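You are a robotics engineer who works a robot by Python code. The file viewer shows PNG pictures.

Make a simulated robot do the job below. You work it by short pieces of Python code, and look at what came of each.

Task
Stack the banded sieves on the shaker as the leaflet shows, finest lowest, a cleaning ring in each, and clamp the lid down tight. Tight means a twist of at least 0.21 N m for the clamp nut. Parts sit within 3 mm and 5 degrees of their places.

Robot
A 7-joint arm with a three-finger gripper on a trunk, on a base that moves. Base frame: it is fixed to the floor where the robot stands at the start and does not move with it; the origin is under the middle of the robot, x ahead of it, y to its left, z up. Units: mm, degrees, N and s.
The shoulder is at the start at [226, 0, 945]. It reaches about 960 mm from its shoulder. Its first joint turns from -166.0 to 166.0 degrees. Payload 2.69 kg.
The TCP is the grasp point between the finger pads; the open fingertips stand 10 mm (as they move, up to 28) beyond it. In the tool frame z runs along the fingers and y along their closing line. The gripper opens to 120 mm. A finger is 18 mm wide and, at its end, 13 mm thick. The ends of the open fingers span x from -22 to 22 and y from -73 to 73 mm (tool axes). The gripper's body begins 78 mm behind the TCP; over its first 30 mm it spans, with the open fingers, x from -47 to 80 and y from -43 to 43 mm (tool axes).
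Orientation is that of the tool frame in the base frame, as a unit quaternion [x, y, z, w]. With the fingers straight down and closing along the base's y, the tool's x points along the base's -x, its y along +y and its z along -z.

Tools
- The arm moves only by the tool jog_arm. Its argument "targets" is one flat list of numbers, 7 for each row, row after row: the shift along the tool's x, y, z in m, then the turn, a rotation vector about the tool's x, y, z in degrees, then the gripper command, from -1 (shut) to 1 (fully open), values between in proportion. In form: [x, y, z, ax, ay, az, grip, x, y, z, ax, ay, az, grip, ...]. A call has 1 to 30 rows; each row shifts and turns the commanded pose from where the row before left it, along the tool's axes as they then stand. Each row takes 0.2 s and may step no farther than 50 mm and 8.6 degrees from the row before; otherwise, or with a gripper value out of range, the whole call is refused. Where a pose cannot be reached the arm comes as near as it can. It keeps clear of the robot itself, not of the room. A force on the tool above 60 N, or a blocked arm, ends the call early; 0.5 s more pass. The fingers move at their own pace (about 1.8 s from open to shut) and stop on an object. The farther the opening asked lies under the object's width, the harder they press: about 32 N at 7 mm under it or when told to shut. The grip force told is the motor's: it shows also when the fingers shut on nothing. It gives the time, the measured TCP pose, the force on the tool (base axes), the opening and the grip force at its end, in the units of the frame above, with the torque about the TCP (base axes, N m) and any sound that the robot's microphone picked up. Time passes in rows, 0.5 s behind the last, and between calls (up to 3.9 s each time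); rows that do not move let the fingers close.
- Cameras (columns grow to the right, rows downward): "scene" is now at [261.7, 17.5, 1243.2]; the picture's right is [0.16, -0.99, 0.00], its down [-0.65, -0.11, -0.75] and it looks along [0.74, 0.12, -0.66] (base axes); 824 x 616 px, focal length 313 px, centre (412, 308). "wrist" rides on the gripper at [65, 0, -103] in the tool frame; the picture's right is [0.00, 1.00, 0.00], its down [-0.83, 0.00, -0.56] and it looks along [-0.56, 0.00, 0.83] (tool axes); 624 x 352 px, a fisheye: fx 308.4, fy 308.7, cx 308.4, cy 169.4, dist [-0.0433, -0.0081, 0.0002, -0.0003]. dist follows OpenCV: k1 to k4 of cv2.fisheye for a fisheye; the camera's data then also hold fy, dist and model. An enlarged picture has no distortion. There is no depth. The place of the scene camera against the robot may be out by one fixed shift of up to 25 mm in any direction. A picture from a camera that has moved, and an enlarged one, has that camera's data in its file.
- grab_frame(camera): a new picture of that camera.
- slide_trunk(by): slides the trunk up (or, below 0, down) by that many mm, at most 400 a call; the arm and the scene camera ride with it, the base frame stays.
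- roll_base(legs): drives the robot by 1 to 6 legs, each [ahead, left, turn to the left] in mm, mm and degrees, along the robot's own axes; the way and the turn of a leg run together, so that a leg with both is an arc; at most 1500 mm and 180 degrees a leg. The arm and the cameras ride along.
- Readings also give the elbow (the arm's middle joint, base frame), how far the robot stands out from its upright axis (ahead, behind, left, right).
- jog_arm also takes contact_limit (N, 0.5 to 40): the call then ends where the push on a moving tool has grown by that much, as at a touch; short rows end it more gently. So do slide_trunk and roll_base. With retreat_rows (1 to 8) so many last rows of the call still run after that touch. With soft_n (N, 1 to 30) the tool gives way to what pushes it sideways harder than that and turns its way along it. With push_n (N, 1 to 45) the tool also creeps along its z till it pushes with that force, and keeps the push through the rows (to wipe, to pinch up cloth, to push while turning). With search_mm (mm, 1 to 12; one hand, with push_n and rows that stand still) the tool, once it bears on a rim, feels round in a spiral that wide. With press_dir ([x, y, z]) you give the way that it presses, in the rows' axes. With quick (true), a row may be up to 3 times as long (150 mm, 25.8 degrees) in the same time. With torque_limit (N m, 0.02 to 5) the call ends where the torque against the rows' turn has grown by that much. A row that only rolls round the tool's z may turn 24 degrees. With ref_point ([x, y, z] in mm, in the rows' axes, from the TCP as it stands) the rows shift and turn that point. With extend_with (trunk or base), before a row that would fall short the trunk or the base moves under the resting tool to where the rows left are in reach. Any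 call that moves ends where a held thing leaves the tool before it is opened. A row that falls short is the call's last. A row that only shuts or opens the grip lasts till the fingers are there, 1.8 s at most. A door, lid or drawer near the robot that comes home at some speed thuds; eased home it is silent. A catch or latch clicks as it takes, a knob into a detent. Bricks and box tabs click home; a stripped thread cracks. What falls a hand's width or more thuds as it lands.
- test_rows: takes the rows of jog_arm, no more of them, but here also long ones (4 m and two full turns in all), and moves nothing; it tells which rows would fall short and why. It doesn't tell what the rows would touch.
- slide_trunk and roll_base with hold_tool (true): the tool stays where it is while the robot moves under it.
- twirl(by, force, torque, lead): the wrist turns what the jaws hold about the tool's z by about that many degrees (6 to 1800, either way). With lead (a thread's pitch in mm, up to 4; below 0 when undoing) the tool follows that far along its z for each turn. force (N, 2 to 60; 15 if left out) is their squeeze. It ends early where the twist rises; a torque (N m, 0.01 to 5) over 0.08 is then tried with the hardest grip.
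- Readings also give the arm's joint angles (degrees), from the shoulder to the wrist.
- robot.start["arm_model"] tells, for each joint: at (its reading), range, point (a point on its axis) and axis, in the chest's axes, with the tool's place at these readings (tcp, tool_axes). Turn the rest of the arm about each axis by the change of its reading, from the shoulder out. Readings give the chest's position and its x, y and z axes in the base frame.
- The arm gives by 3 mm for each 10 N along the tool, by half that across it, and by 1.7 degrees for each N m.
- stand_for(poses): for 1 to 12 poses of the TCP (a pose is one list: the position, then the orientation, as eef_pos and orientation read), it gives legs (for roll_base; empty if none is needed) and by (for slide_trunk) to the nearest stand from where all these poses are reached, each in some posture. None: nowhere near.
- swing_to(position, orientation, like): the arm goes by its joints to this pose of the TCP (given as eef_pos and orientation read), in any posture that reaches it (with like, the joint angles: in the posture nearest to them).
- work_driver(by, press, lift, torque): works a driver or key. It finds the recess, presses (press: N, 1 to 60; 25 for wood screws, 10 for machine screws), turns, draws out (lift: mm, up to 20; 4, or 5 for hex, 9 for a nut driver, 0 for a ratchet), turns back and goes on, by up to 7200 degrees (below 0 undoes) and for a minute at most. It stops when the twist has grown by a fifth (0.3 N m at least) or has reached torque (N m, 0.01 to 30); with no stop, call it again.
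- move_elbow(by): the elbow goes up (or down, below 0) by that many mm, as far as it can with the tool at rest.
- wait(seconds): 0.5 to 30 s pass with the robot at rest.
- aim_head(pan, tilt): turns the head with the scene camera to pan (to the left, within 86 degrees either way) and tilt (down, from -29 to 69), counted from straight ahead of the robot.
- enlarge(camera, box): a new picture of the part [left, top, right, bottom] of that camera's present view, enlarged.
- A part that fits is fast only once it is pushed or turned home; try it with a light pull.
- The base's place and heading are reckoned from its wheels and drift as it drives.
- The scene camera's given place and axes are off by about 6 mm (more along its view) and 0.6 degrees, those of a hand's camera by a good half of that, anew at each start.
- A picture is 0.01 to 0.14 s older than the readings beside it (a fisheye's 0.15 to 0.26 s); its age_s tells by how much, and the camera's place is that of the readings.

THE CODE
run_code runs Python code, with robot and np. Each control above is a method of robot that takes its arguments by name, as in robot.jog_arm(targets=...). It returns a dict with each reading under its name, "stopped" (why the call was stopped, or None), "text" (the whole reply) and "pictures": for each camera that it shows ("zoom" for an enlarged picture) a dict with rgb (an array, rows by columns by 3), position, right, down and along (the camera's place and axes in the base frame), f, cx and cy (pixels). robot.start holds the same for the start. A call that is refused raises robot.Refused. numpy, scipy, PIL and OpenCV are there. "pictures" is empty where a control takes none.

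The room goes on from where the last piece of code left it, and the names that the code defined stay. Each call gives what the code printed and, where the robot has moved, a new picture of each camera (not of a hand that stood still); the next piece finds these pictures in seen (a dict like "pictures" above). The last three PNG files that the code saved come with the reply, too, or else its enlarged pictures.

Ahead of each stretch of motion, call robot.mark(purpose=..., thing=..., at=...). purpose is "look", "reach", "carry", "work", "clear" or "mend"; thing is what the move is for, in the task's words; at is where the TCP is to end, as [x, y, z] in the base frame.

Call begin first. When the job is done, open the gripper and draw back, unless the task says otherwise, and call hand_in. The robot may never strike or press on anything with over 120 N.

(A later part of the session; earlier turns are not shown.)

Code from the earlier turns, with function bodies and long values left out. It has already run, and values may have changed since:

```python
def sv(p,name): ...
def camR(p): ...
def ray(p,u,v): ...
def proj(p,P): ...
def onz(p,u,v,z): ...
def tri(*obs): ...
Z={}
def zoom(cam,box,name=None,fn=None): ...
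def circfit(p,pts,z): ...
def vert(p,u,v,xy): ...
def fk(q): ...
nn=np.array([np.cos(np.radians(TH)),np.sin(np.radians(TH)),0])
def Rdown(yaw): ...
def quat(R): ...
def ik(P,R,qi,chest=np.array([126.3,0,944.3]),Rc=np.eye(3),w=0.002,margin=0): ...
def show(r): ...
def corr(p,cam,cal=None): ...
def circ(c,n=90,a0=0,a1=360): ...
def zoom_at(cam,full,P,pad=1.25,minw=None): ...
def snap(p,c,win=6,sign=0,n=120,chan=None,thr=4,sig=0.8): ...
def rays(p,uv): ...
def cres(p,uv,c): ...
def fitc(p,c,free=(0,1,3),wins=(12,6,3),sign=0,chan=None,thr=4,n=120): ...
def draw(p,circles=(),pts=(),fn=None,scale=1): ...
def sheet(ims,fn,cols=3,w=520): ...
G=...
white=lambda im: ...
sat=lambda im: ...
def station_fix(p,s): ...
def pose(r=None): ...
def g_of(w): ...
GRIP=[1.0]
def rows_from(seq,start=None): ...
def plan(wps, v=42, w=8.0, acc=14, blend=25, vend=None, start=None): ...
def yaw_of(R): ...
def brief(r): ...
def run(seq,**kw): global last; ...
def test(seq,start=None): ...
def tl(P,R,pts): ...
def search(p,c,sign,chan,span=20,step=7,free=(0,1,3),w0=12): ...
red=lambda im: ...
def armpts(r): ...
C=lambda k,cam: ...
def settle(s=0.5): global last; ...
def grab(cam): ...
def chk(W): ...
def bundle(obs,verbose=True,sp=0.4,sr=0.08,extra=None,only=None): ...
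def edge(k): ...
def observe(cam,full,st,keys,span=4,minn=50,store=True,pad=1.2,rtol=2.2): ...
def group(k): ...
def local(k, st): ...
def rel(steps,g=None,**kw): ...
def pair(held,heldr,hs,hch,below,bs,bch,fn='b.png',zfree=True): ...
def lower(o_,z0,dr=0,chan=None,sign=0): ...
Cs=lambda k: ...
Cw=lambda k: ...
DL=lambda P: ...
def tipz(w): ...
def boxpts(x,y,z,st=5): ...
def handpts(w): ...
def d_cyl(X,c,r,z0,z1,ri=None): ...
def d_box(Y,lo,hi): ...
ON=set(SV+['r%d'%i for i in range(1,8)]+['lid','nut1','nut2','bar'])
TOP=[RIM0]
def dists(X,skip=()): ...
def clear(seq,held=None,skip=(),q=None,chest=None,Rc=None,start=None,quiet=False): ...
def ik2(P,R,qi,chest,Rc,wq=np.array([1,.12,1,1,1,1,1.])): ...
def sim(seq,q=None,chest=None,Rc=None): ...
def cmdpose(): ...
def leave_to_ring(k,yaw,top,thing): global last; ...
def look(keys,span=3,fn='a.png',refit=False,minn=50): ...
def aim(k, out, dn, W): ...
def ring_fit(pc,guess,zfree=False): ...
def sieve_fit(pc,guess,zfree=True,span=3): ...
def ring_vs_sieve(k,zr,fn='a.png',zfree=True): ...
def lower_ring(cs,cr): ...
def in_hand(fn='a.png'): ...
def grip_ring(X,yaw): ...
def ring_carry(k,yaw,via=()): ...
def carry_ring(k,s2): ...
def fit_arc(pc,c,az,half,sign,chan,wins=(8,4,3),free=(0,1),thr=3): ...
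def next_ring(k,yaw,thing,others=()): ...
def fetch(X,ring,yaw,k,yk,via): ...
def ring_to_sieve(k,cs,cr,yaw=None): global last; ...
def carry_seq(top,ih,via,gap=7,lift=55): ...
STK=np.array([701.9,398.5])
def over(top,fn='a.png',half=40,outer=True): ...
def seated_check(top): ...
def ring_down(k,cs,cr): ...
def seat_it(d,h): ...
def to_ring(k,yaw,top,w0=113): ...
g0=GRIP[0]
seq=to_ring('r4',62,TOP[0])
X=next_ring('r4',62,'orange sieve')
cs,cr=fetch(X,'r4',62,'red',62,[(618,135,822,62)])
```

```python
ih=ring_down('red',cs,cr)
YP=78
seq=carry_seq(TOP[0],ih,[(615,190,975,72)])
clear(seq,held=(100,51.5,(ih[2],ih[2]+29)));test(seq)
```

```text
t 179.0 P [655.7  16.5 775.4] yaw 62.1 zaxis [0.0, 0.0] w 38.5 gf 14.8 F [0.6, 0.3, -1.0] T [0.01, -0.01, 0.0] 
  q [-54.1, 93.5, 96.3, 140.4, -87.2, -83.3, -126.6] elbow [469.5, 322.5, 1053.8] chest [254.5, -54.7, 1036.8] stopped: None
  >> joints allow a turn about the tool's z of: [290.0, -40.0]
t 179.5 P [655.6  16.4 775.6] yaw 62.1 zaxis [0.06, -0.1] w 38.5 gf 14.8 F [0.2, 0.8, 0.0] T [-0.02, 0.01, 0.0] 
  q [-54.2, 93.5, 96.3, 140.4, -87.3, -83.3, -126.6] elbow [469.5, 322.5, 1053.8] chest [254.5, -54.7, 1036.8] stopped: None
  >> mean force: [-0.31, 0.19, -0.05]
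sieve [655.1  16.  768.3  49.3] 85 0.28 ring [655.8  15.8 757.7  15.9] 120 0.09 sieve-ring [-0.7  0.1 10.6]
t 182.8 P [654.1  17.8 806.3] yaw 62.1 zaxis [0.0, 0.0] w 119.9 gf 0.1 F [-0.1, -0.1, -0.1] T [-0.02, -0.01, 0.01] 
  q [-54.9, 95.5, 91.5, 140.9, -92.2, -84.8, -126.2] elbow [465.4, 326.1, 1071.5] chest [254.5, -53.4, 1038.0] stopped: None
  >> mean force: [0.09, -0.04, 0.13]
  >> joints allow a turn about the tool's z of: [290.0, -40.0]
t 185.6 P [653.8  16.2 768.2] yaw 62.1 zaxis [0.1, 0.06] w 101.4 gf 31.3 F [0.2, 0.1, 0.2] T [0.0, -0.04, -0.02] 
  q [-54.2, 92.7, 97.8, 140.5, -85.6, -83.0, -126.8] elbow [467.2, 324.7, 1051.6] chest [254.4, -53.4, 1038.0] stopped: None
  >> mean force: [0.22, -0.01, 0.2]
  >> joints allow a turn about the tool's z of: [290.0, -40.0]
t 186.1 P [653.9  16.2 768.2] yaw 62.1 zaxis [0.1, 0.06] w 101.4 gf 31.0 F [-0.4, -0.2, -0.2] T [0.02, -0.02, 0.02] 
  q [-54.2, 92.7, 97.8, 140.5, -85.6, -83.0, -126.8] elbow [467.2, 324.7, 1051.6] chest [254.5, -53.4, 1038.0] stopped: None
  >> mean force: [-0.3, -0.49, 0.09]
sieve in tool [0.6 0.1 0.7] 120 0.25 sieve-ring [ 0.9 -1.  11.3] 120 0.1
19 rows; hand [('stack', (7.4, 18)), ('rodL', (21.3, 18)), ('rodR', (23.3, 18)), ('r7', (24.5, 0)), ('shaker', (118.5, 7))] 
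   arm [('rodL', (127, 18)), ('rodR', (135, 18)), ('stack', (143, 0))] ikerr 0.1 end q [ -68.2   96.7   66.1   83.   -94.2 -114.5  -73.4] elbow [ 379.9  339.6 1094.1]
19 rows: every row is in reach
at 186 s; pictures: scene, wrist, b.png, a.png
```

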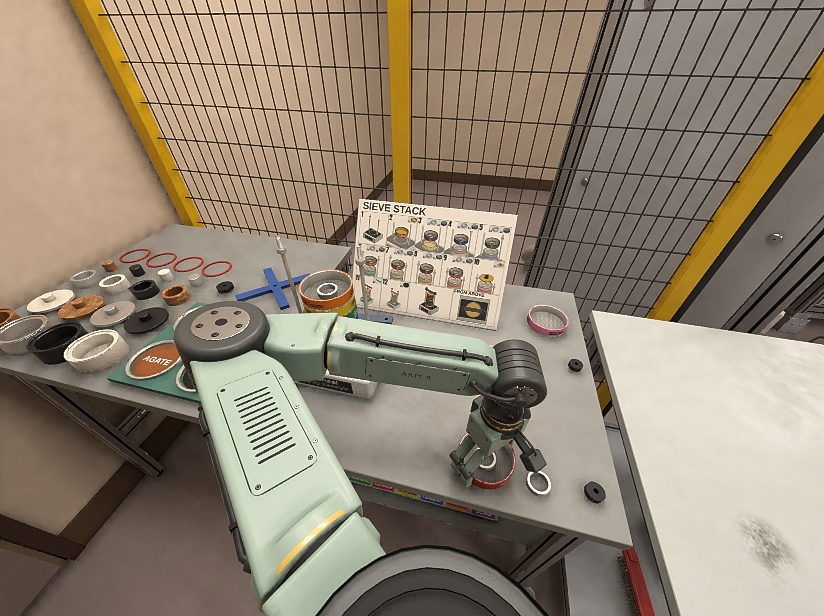

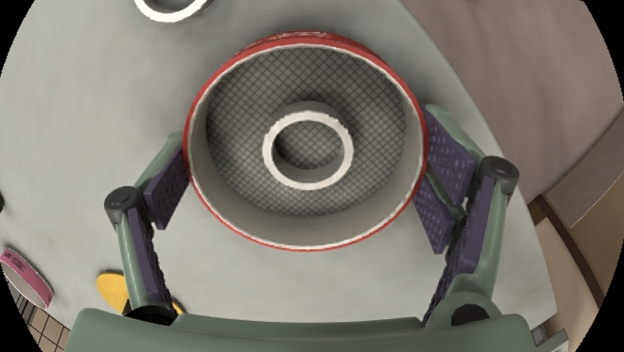

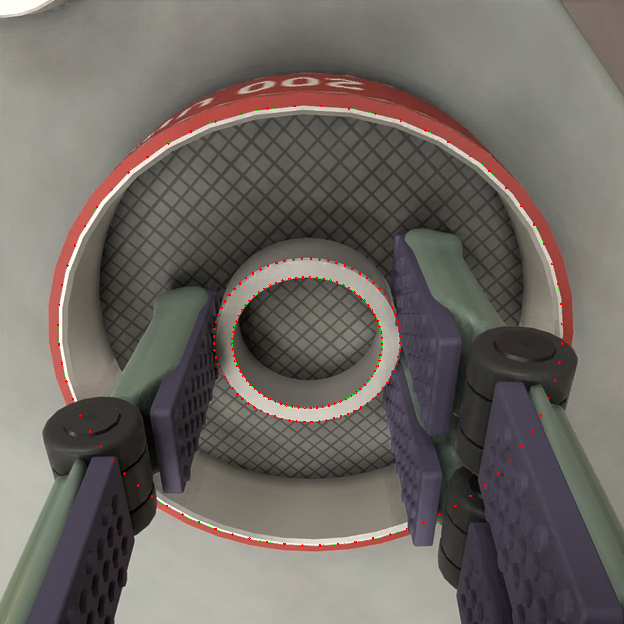

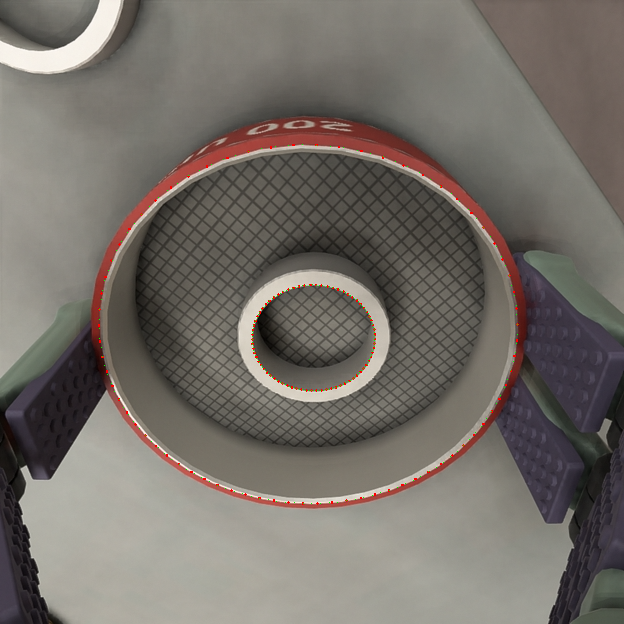

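```python
robot.mark(purpose='carry',thing='red sieve',at=[*STK,TOP[0]+25+ih[2]])
r=run(seq);brief(settle());cs,res=over(TOP[0])
```

```text
t 190.4 P [ 704.1  401.5 1010.1] yaw 78.0 zaxis [-0.11, -0.23] w 101.4 gf 31.6 F [-0.2, 0.0, -0.5] T [-0.02, -0.01, 0.01] 
  q [-71.5, 107.1, 77.9, 82.7, -106.0, -103.7, -71.1] elbow [363.0, 324.4, 1150.0] chest [256.0, -53.6, 1038.0] stopped: None
  >> joints allow a turn about the tool's z of: [240.0, -100.0]
t 190.9 P [ 703.4  402.2 1008.8] yaw 78.0 zaxis [-0.11, -0.23] w 101.4 gf 31.4 F [-1.1, 0.6, -1.2] T [-0.01, -0.03, 0.01] 
  q [-71.5, 107.0, 77.9, 82.7, -106.0, -103.7, -71.1] elbow [363.0, 324.4, 1150.0] chest [256.1, -53.6, 1038.0] stopped: None
  >> mean force: [-0.07, -0.31, -0.87]
seat [701.4 398.7 822.1  55.5] 237 0.29 minus held [  -1.2   -2.4 -186.2]
rim [700.9 399.5 973.1  49.3] 153 0.41 minus held [ -1.7  -1.6 -35.2]
rimout [703.  398.2 973.1  51.7] 50 1.1 minus held [  0.4  -3.  -35.2]
heldout [ 702.7  401.4 1008.3   51.7] 121 0.77 minus held [0.  0.2 0. ]
at 191 s; pictures: scene, wrist, a.png
```

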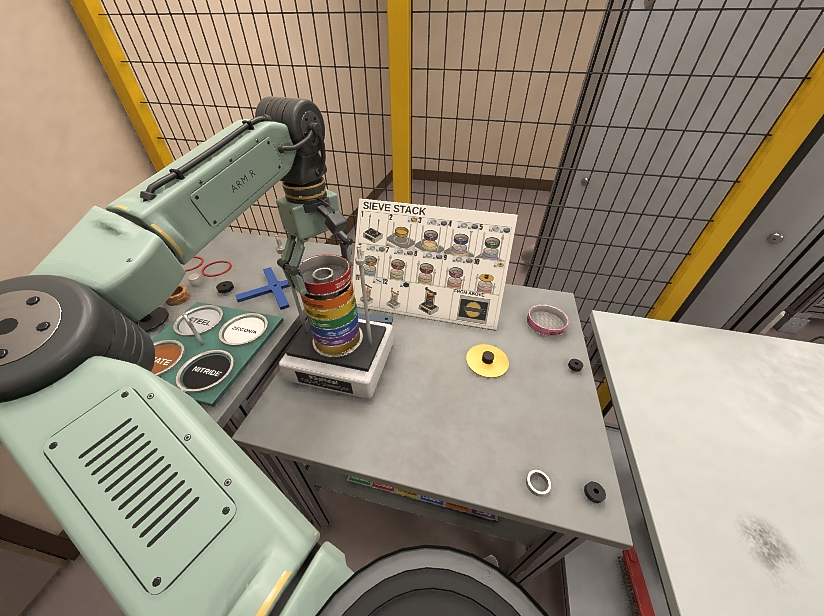

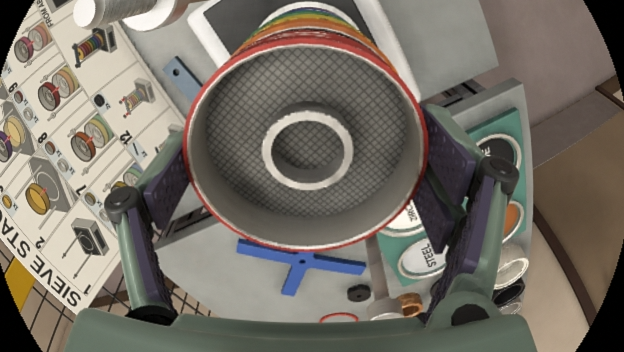

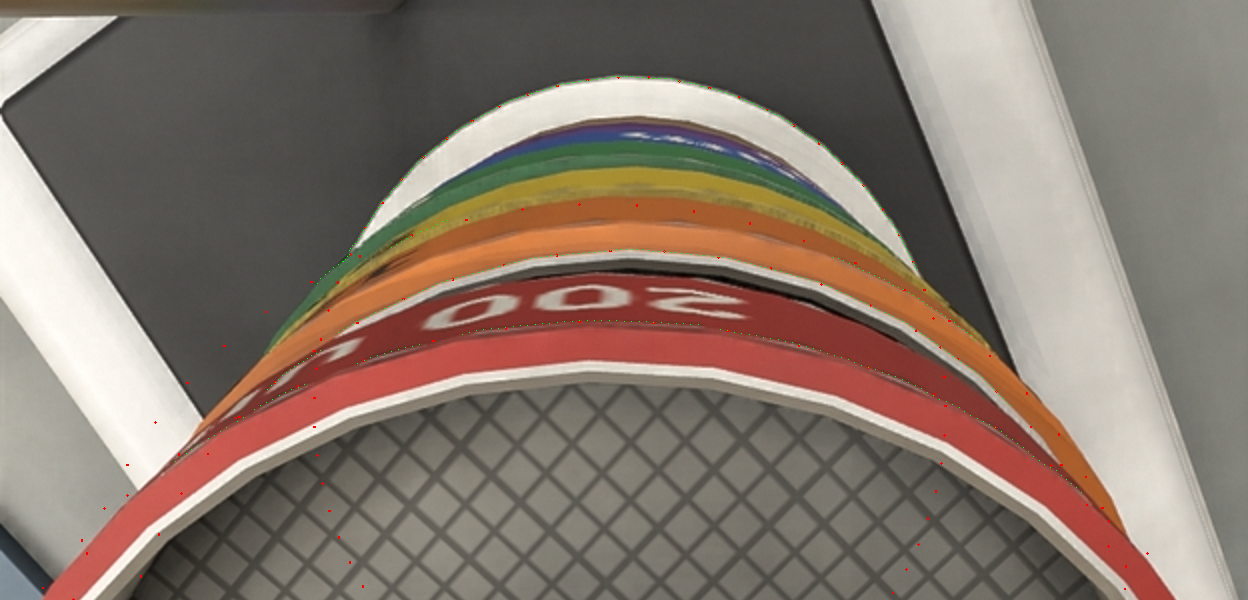

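```python
r=seat_it((-1.1,-2.0),10.2);cs=seated_check(TOP[0])
```

```text
t 192.3 P [702.2 398.5 998.2] yaw 78.1 zaxis [-0.09, -0.07] w 101.4 gf 31.1 F [0.1, -0.3, 2.2] T [0.01, -0.02, 0.06] 
  q [-72.1, 106.1, 78.2, 84.4, -105.3, -102.9, -71.9] elbow [361.5, 328.6, 1145.4] chest [256.0, -53.7, 1038.1] stopped: None
  >> joints allow a turn about the tool's z of: [240.0, -100.0]
t 192.8 P [702.2 398.5 998.2] yaw 78.0 zaxis [-0.09, -0.07] w 101.4 gf 31.3 F [0.4, -1.0, 1.7] T [0.07, -0.05, 0.02] 
  q [-72.1, 106.1, 78.2, 84.3, -105.3, -102.9, -71.9] elbow [361.5, 328.6, 1145.4] chest [256.0, -53.8, 1038.1] stopped: None
  >> mean force: [0.32, -0.25, 2.37]
seat [702.  399.1 822.1  55.5] 240 0.28 minus held [   0.1   -0.3 -175.3]
sieve in tool [ 0.6 -0.1  0.8] 120 0.19 sieve-ring [ 1.  -0.7 11.3] 120 0.08
rim z 997.4272754180467
at 193 s; pictures: scene, wrist, b.png
```

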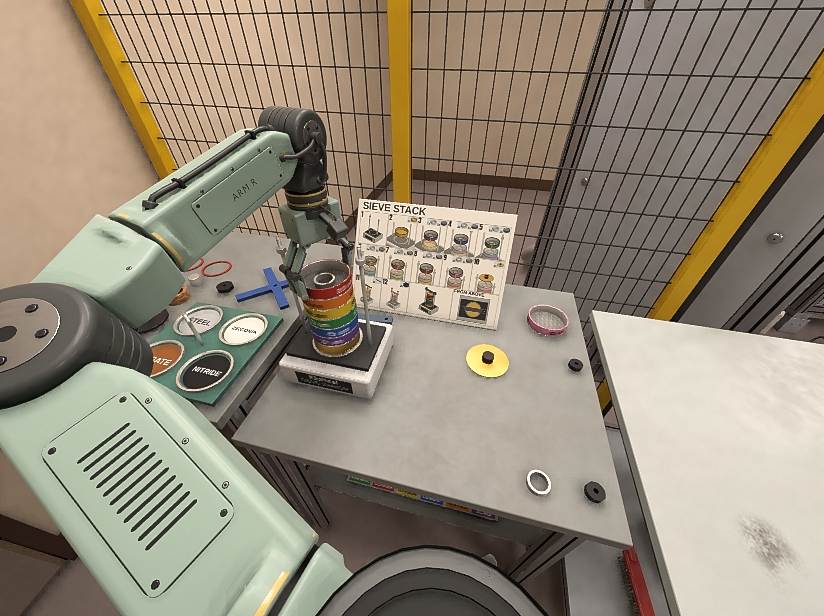

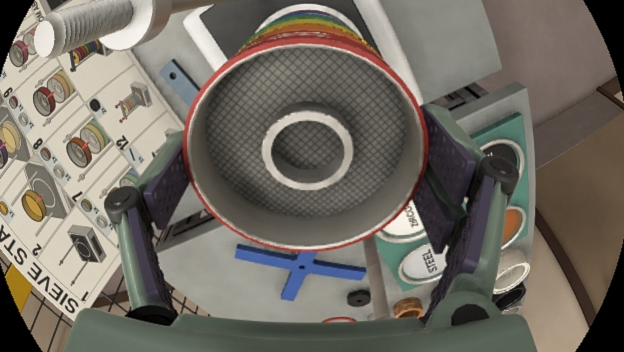

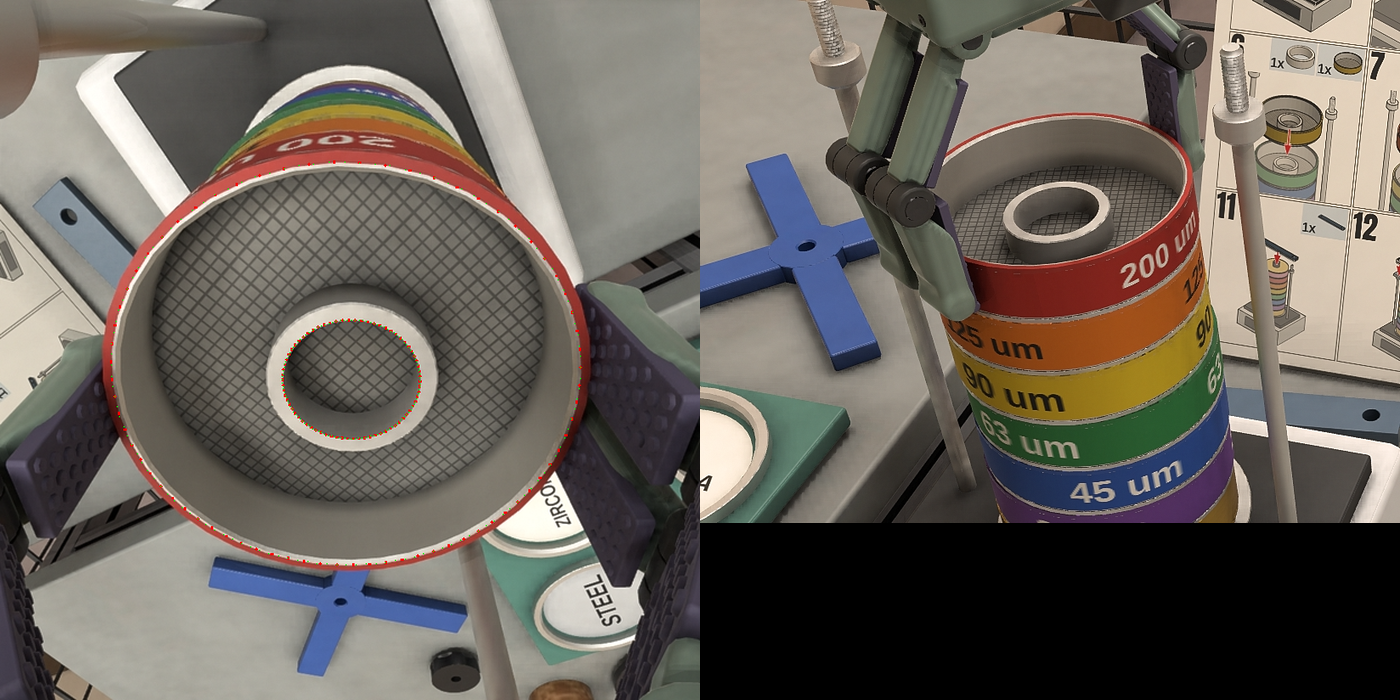

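```python
TOP[0]=997.8
def to_ring(k,yaw,top,w0=113):
    P,R=cmdpose();c=G[k];zc=top+36;y0=yaw_of(R)
    seq=[(P+[0,0,1],R,g_of(w0))]
    GRIP[0]=g_of(w0)
    out=np.r_[STK,0]-95*nn
    wps=[([P[0],P[1],zc],Rdown(y0),g_of(w0),20),([out[0],out[1],zc+2],Rdown(y0),g_of(75),36),([630,150,930],Rdown(66),g_of(58),42),([c[0],c[1]+10,830],Rdown(yaw),g_of(56),42),([c[0],c[1],800],Rdown(yaw),g_of(56),32)]
    return seq+plan(wps,blend=16,start=(seq[0][0],R))
g0=GRIP[0];seq=to_ring('r7',55,TOP[0]);GRIP[0]=g0
clear(seq[1:],start=seq[0][:2]);test(seq[1:],cmdpose())
```

```text
19 rows; hand [('stack', (4.8, 0)), ('r7', (23.5, 18)), ('rodR', (26.0, 3)), ('rodL', (31.7, 0)), ('nut1', (42.9, 18))] 
   arm [('rodR', (120, 18)), ('rodL', (139, 0)), ('stack', (139, 18))] ikerr 0.1 end q [ -35.2  106.1   96.8  138.3  -95.9  -73.6 -134.5] elbow [ 567.4  255.2 1133.7]
19 rows: every row is in reach
at 193 s; pictures: scene, wrist
```

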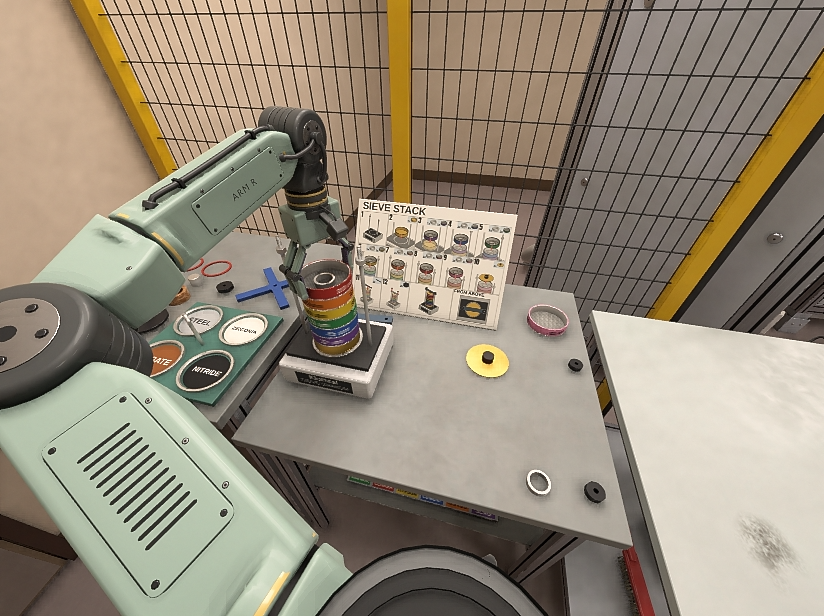

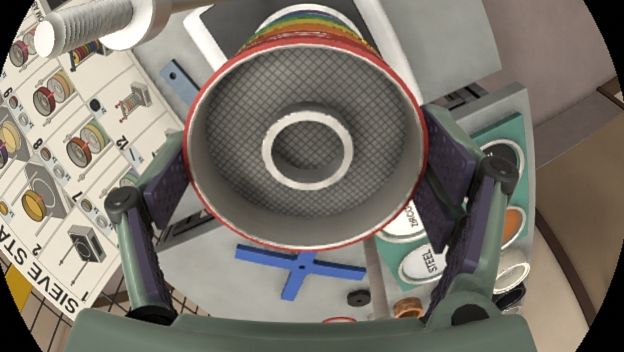

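```python
Z['wrodR_a']=zoom('wrist',[20,0,190,100],fn='b.png')
X=next_ring('r7',55,'red sieve')
```

```text
19 rows; hand [('stack', (4.8, 0)), ('r7', (23.5, 18)), ('rodR', (26.0, 3)), ('rodL', (31.7, 0)), ('nut1', (42.9, 18))] 
   arm [('rodR', (120, 18)), ('rodL', (139, 0)), ('stack', (139, 18))] ikerr 0.1 end q [ -35.2  106.1   96.8  138.3  -95.9  -73.6 -134.5] elbow [ 567.4  255.2 1133.7]
every row is in reach
t 197.6 P [664.1 -80.4 800.9] yaw 55.3 zaxis [0.21, -0.15] w 56.0 gf 0.0 F [0.1, -0.6, -0.7] T [0.0, 0.03, 0.01] 
  q [-35.6, 105.0, 96.4, 138.3, -95.4, -74.5, -134.5] elbow [566.4, 259.0, 1128.4] chest [256.1, -53.6, 1038.3] stopped: None
  >> joints allow a turn about the tool's z of: [300.0, -40.0]
t 198.1 P [664.2 -80.3 801. ] yaw 55.3 zaxis [0.26, -0.25] w 56.0 gf 0.1 F [-0.3, 0.1, 0.5] T [-0.02, -0.02, -0.03] 
  q [-35.6, 105.0, 96.3, 138.3, -95.3, -74.4, -134.5] elbow [566.5, 257.1, 1125.9] chest [256.1, -53.6, 1038.3] stopped: None
  >> mean force: [0.29, -0.16, -0.12]
r7 wrist [663.4 -79.5 750.7  19.8] was [664.9 -78.9 750.7  19.9] 108 0.37 
cam - reading [ 0.7  2.9 -1.2]
r7 seen [663.2 -80.7 750.6] map [664.9 -78.9 750.7]
at 198 s; pictures: scene, wrist, b.png, a.png
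```

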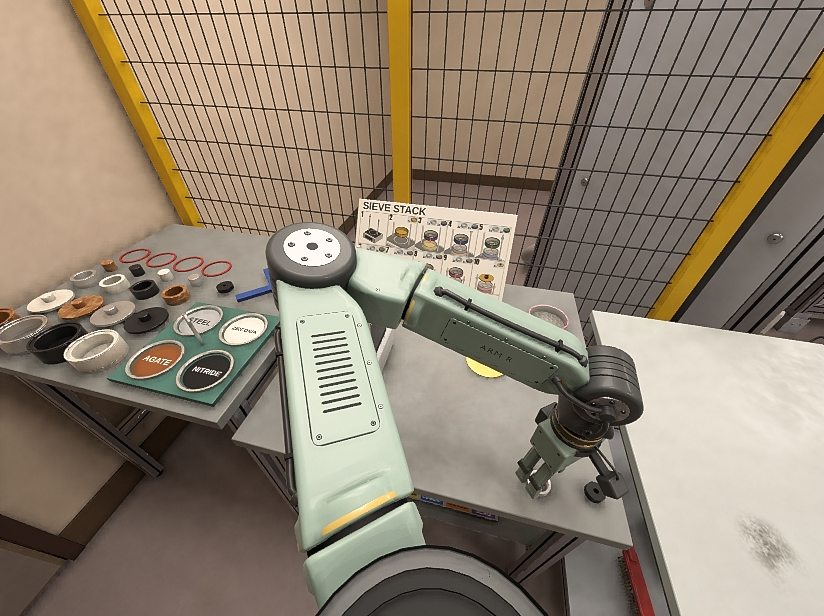

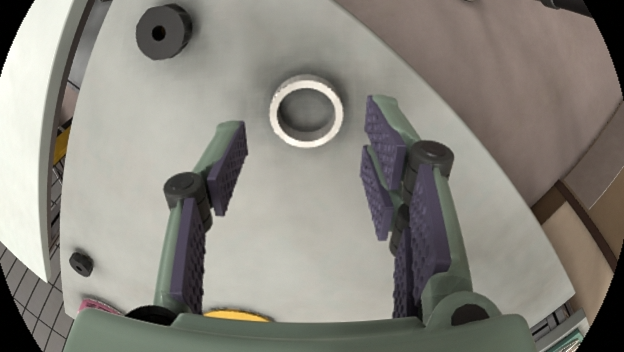

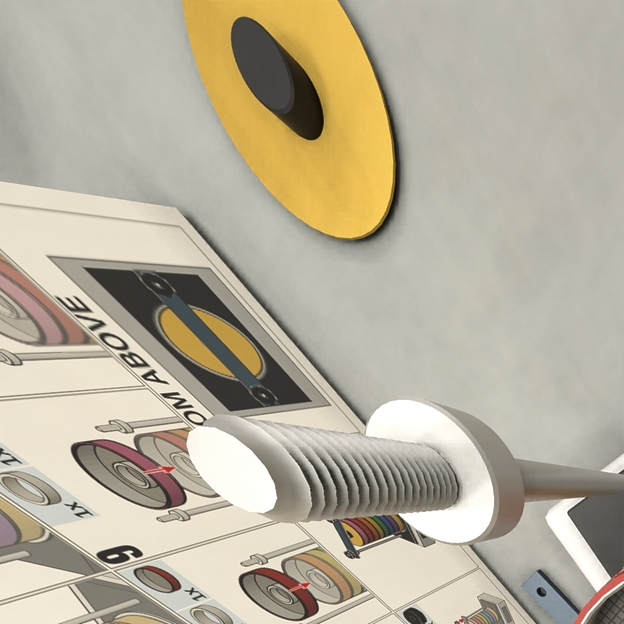

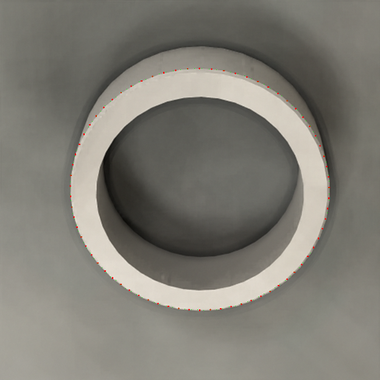

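```python
Z['wnut1a']=zoom('wrist',[115,0,219,90])
def aim(k,out,dn,W):
    c=out[k];o=corr(W,'wrist')['position'];s=G[k][3]/c[3];X=o+(c[:3]-o)*s-dn
    print(k,'seen',X,'map',np.array(G[k][:3]));return X
X=X-np.array([0.35,1.45,0])
r=grip_ring(X,55);ON.discard('r7');assert 35<r['width']<42
c=G['pink']
robot.mark(purpose='carry',thing='cleaning ring',at=[c[0],c[1],774.5])
P,R=pose();r=run(plan([([P[0],P[1],820],R,None)]))
last=robot.roll_base(legs=[[40,-31,-11.7]]);brief(last);print(last['robot x, y, heading'])
s2=plan([([960,-40,826],Rdown(56),None),([c[0],c[1],812],Rdown(62),None)],blend=40)
clear(s2,held=(39,20,(18,30)));test(s2)
```

```text
t 200.3 P [664.7 -79.8 768.7] yaw 54.7 zaxis [-0.05, 0.1] w 38.6 gf 18.7 F [-1.1, -0.1, 0.1] T [-0.03, 0.03, -0.01] 
  q [-33.8, 102.4, 101.6, 137.9, -89.9, -73.1, -135.8] elbow [576.3, 255.7, 1110.1] chest [256.0, -53.6, 1038.3] stopped: None
  >> mean force: [0.26, 0.01, 1.21]
  >> joints allow a turn about the tool's z of: [300.0, -30.0]
t 201.5 P [664.2 -80.4 820.8] yaw 54.7 zaxis [-0.05, 0.1] w 38.6 gf 18.4 F [-1.2, 0.2, 0.0] T [-0.01, 0.02, -0.01] 
  q [-36.1, 106.1, 92.9, 138.2, -98.8, -76.2, -133.5] elbow [560.1, 256.6, 1136.4] chest [257.1, -54.9, 1038.1] stopped: None
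  >> joints allow a turn about the tool's z of: [300.0, -40.0]
t 202.8 P [ 703.8 -206.   820.8] yaw 43.0 zaxis [-0.02, 0.36] w 38.6 gf 18.1 F [-0.9, -1.5, -0.1] T [-0.01, 0.01, 0.02] 
  q [-35.8, 106.2, 93.1, 138.0, -98.8, -76.3, -133.7] elbow [673.4, 144.7, 1136.1] chest [309.2, -96.1, 1038.4] stopped: None
[188.0, -119.8, 10.0]
14 rows; hand [('pink', (16.7, 13)), ('nut1', (35.1, 0)), ('nut2', (41.2, 9)), ('leaflet', (78.0, 13)), ('lid', (86.5, 8))] 
   arm [('rodR', (117, 5)), ('leaflet', (120, 13)), ('stack', (164, 5))] ikerr 0.2 end q [ -16.1  104.6  124.5   46.9 -125.   -76.8  -73.9] elbow [ 737.5   51.6 1109.8]
14 rows: every row is in reach
at 203 s; pictures: scene, wrist, 428_zoom.png
```

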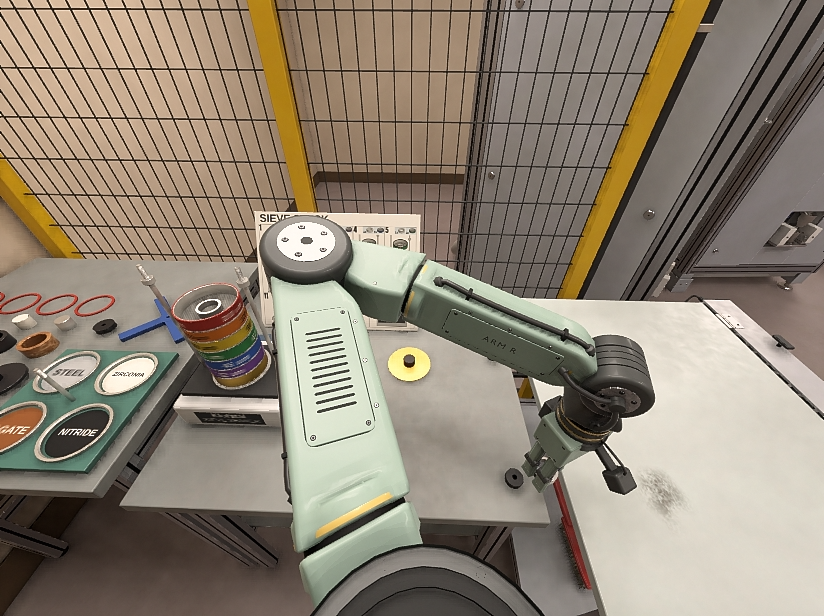

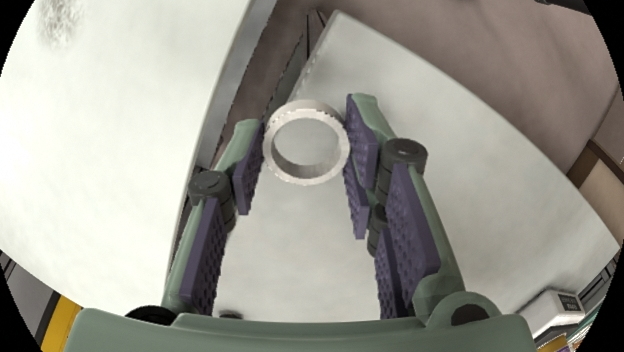

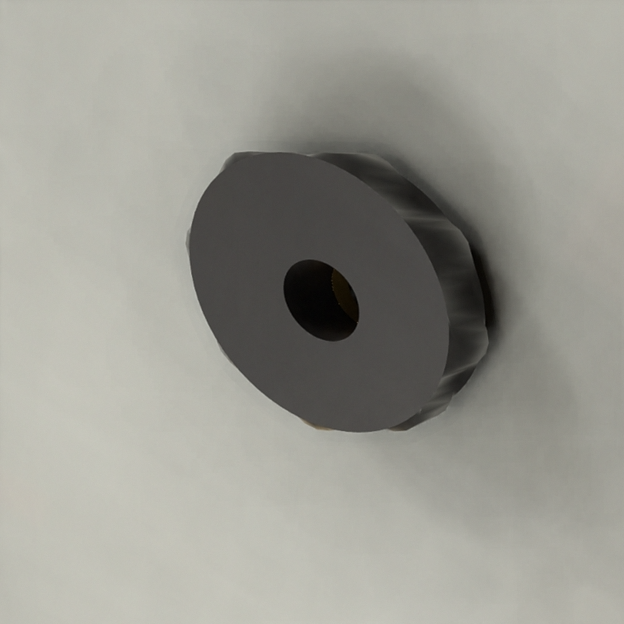

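```python
cs,cr=carry_ring('pink',s2)
```

```text
t 206.5 P [1091.7    6.2  813.5] yaw 62.0 zaxis [-0.16, 0.04] w 38.6 gf 18.4 F [-0.4, -0.3, -0.3] T [0.0, 0.0, -0.01] 
  q [-19.8, 94.9, 99.6, 46.2, -100.1, -86.6, -77.6] elbow [735.1, 70.0, 1061.6] chest [309.4, -96.4, 1038.4] stopped: None
  >> joints allow a turn about the tool's z of: [250.0, -90.0]
t 207.0 P [1091.7    6.3  813.4] yaw 62.1 zaxis [-0.12, 0.2] w 38.6 gf 18.8 F [0.5, 0.2, 0.0] T [0.01, -0.02, -0.02] 
  q [-19.8, 94.9, 99.6, 46.1, -100.1, -86.6, -77.6] elbow [735.1, 70.0, 1061.6] chest [309.4, -96.4, 1038.4] stopped: None
  >> mean force: [0.46, 0.13, -0.49]
sieve [1090.4    4.3  768.    49.3] 92 0.27 ring [1091.8    7.1  794.9   15.9] 117 0.16 sieve-ring [ -1.4  -2.7 -26.9]
at 207 s; pictures: scene, wrist, a.png
```

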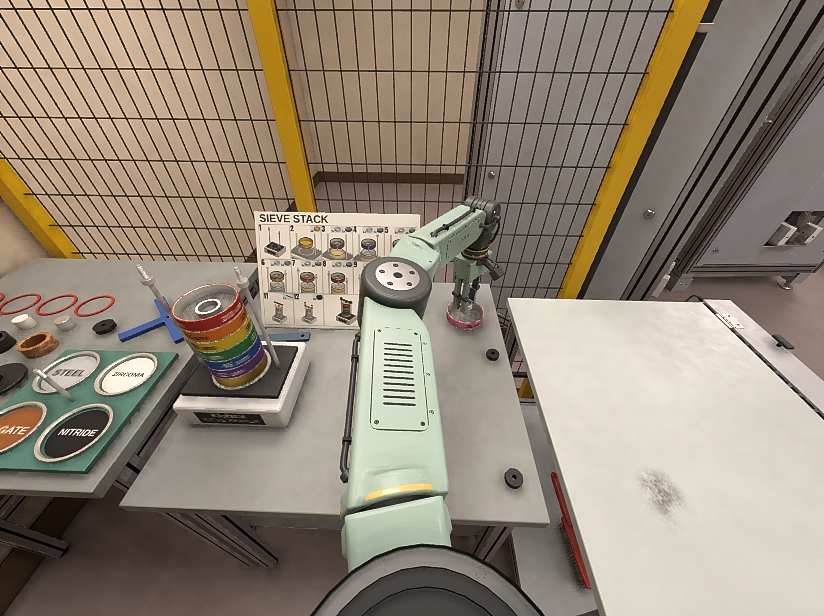

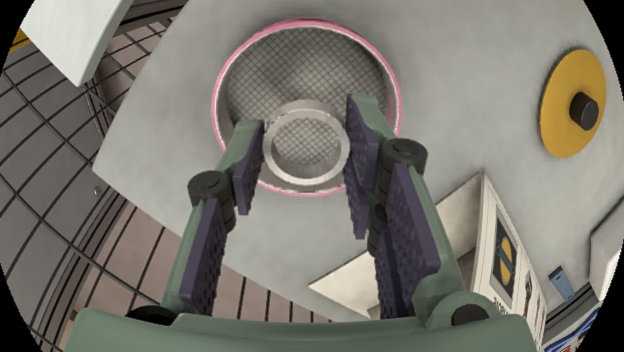

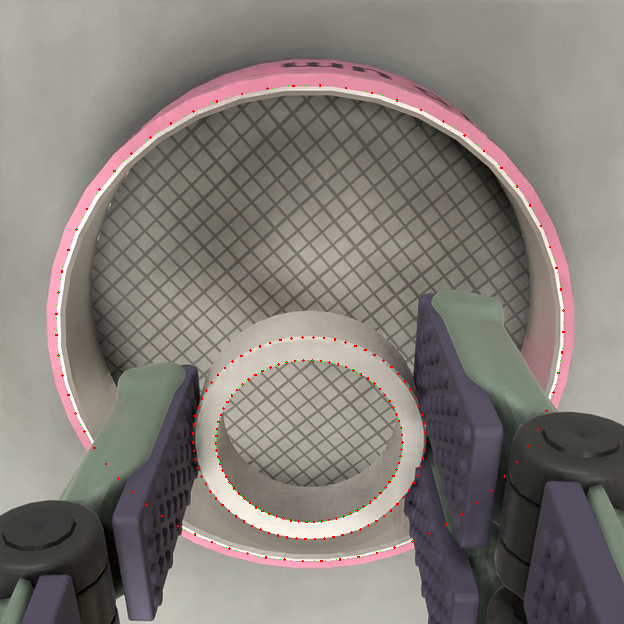

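```python
Z['wlid_b']=zoom('wrist',[515,40,624,165])
ih=ring_down('pink',cs,cr)
YP=82
seq=carry_seq(TOP[0],ih,[(860,60,920,68),(640,210,1025,78)])
clear(seq,held=(100,51.5,(ih[2],ih[2]+29)));test(seq)
```

```text
t 208.1 P [1089.6    4.4  776.5] yaw 62.1 zaxis [-0.12, 0.2] w 38.6 gf 18.6 F [0.3, 0.8, -0.6] T [-0.03, 0.02, 0.0] 
  q [-20.1, 91.8, 99.9, 47.0, -97.9, -84.1, -78.3] elbow [738.7, 70.9, 1045.1] chest [309.5, -96.4, 1038.3] stopped: None
  >> joints allow a turn about the tool's z of: [250.0, -90.0]
t 208.6 P [1089.5    4.3  776.7] yaw 62.1 zaxis [-0.12, 0.2] w 38.6 gf 17.7 F [0.2, 0.1, -0.8] T [-0.02, -0.01, 0.0] 
  q [-20.1, 91.8, 99.9, 47.0, -97.9, -84.1, -78.3] elbow [738.7, 70.9, 1045.1] chest [309.4, -96.4, 1038.4] stopped: None
  >> mean force: [-0.45, 0.04, -0.32]
sieve [1090.4    4.9  768.1   49.3] 84 0.24 ring [1090.     5.8  757.9   15.9] 120 0.08 sieve-ring [ 0.4 -0.9 10.2]
t 211.5 P [1091.4    3.9  806.4] yaw 62.1 zaxis [-0.06, 0.1] w 120.2 gf 0.0 F [0.4, -0.6, -0.4] T [0.02, 0.03, 0.01] 
  q [-20.0, 94.5, 100.0, 46.8, -100.0, -85.9, -78.1] elbow [736.7, 67.2, 1058.6] chest [309.4, -96.4, 1038.4] stopped: None
  >> mean force: [0.22, 0.13, 0.02]
  >> joints allow a turn about the tool's z of: [250.0, -90.0]
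t 213.8 P [1089.8    3.8  768.9] yaw 62.1 zaxis [-0.12, 0.2] w 101.4 gf 31.8 F [0.1, 0.0, -0.1] T [-0.04, 0.01, 0.01] 
  q [-19.8, 91.3, 100.3, 46.6, -97.9, -83.6, -78.2] elbow [737.4, 68.9, 1038.3] chest [309.4, -96.4, 1038.4] stopped: None
  >> mean force: [-0.09, 0.03, -0.02]
  >> joints allow a turn about the tool's z of: [250.0, -90.0]
t 214.3 P [1089.8    3.8  768.9] yaw 62.1 zaxis [-0.12, 0.2] w 101.4 gf 31.8 F [-0.4, 0.9, -0.1] T [0.01, 0.0, 0.0] 
  q [-19.8, 91.3, 100.3, 46.6, -97.9, -83.6, -78.2] elbow [737.4, 68.9, 1038.3] chest [309.4, -96.4, 1038.4] stopped: None
  >> mean force: [0.02, 0.06, -0.21]
sieve in tool [-1.3 -0.4  0.4] 120 0.26 sieve-ring [ 0.2  0.2 11.3] 120 0.09
25 rows; hand [('stack', (7.4, 24)), ('rodR', (15.8, 24)), ('rodL', (16.6, 24)), ('leaflet', (54.5, 4)), ('nut2', (79.6, 1))] 
   arm [('rodR', (81, 6)), ('stack', (101, 7)), ('leaflet', (114, 0))] ikerr 0.1 end q [ -86.8  100.5   67.1   77.1  -95.9 -114.5  -65.7] elbow [ 398.4  273.8 1117.7]
25 rows: every row is in reach
at 214 s; pictures: scene, wrist, b.png, a.png
```

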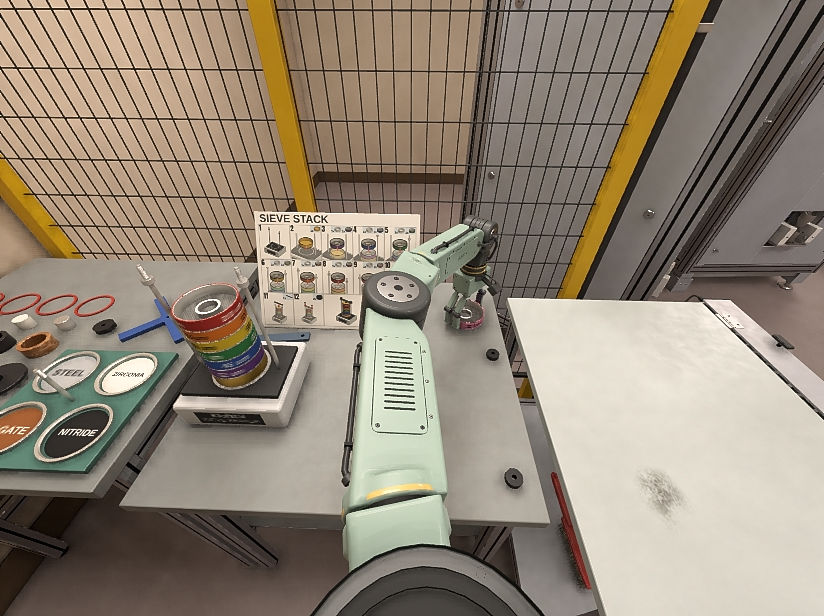

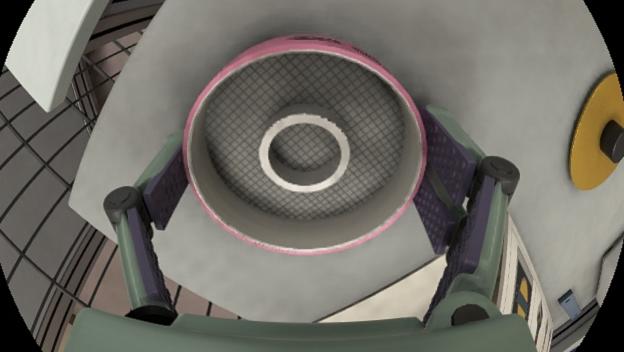

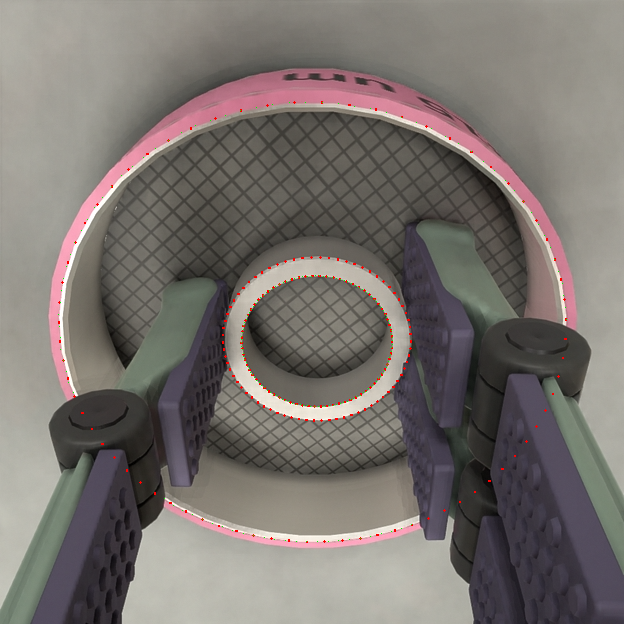

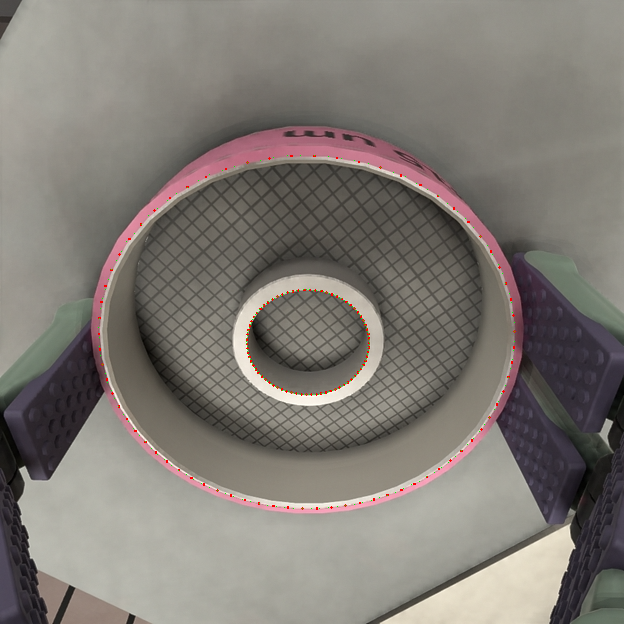

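```python
robot.mark(purpose='carry',thing='pink sieve',at=[*STK,TOP[0]+25+ih[2]])
seq=carry_seq(TOP[0],ih,[(860,60,920,68),(640,210,1025,78)],gap=8)
r=run(seq);brief(settle());cs,res=over(TOP[0])
```

```text
t 219.8 P [ 703.4  400.8 1032.3] yaw 81.7 zaxis [-0.19, -0.31] w 101.4 gf 31.1 F [-0.4, -0.2, -1.8] T [0.03, 0.01, 0.01] 
  q [-88.7, 107.7, 76.6, 76.0, -104.9, -107.0, -63.3] elbow [392.4, 261.4, 1158.2] chest [309.4, -96.3, 1038.4] stopped: None
  >> joints allow a turn about the tool's z of: [230.0, -80.0]
t 220.3 P [ 703.1  401.  1032.3] yaw 81.6 zaxis [0.22, -0.26] w 101.4 gf 31.1 F [0.1, -0.7, -2.0] T [-0.03, 0.01, 0.0] 
  q [-89.0, 107.6, 76.4, 76.3, -104.8, -106.7, -63.4] elbow [387.4, 261.2, 1156.5] chest [309.5, -96.3, 1038.3] stopped: None
  >> mean force: [-0.27, -0.02, -1.43]
seat [701.1 399.3 822.1  55.5] 238 0.3 minus held [  -1.2   -3.4 -209.3]
rim [700.7 399.6 997.8  49.3] 160 0.38 minus held [ -1.6  -3.1 -33.6]
rimout [702.1 399.  997.8  51.7] 72 0.91 minus held [ -0.2  -3.7 -33.6]
heldout [ 702.1  403.3 1031.4   51.7] 144 0.47 minus held [-0.1  0.6  0. ]
at 220 s; pictures: scene, wrist, a.png
```

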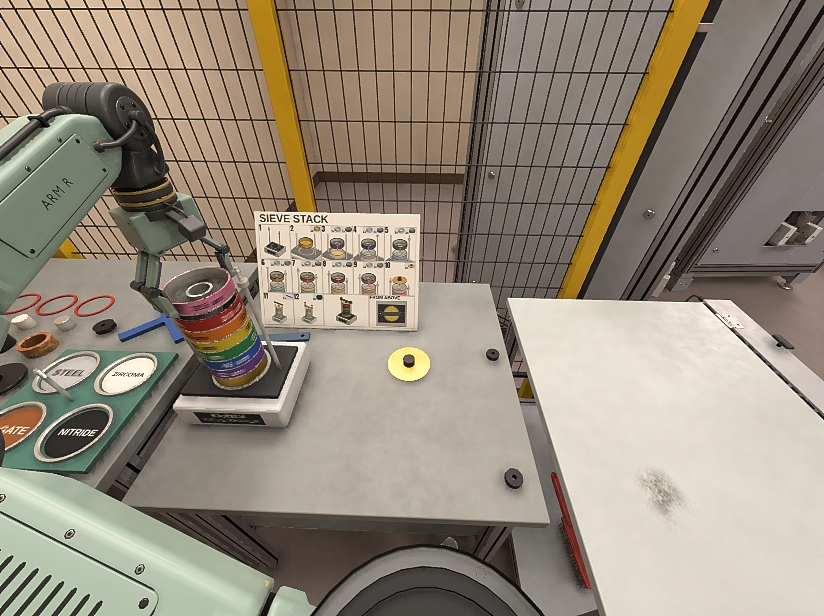

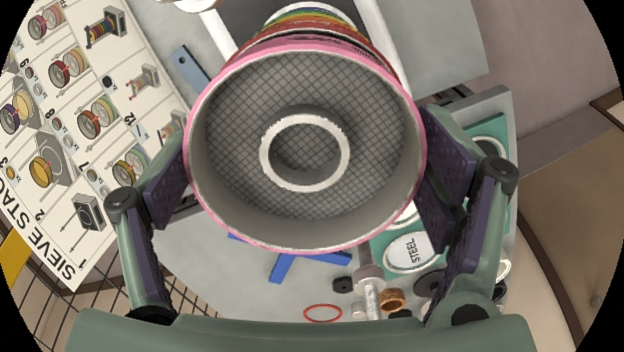

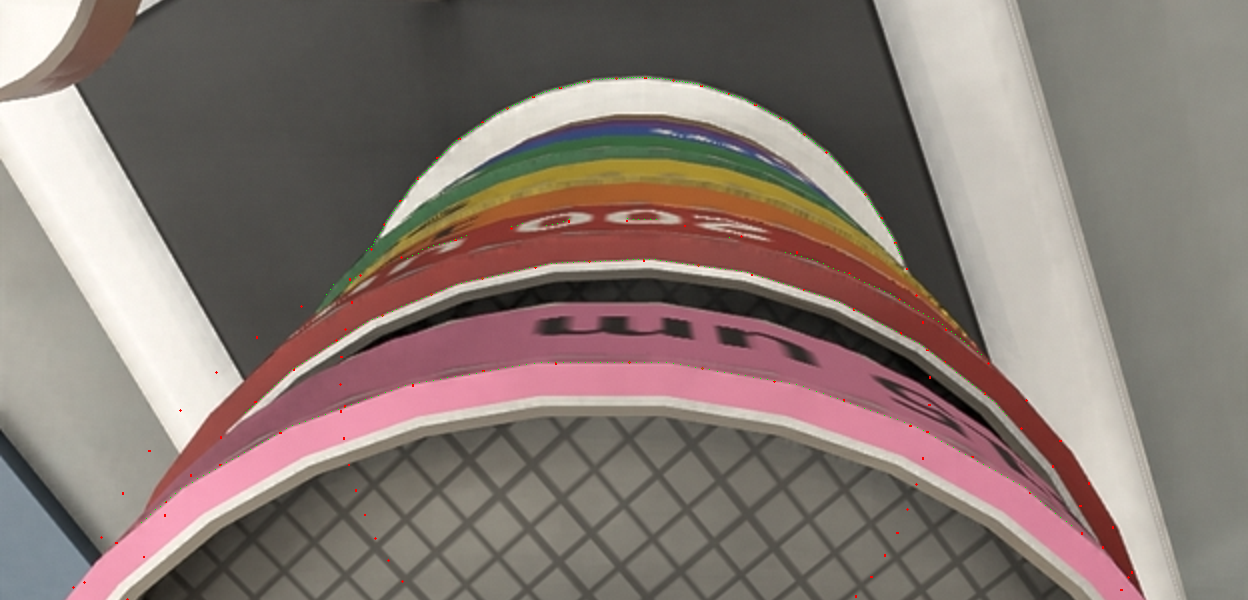

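```python
r=seat_it((-1.3,-2.9),8.8);cs=seated_check(TOP[0])
```

```text
t 221.9 P [ 701.1  398.1 1023.4] yaw 81.6 zaxis [-0.07, 0.09] w 101.4 gf 30.8 F [0.0, 0.2, 5.5] T [0.1, 0.22, -0.03] 
  q [-89.7, 106.8, 76.5, 78.4, -104.3, -106.2, -64.4] elbow [384.7, 262.3, 1153.1] chest [309.3, -96.5, 1038.5] stopped: None
  >> joints allow a turn about the tool's z of: [230.0, -90.0]
t 222.4 P [ 701.1  398.1 1023.4] yaw 81.6 zaxis [-0.09, -0.07] w 101.4 gf 30.9 F [0.2, 0.5, 4.1] T [0.11, 0.24, -0.02] 
  q [-89.7, 106.8, 76.5, 78.4, -104.3, -106.2, -64.4] elbow [384.7, 262.3, 1153.1] chest [309.3, -96.6, 1038.4] stopped: None
  >> mean force: [0.06, 0.1, 4.36]
seat [700.3 399.6 822.1  55.5] 240 0.2 minus held [  -0.2    0.5 -201.3]
sieve in tool [-1.3  0.2  0.4] 120 0.23 sieve-ring [ 0.1  0.2 11.3] 120 0.07
rim z 1023.3672564826702
at 222 s; pictures: scene, wrist, b.png
```

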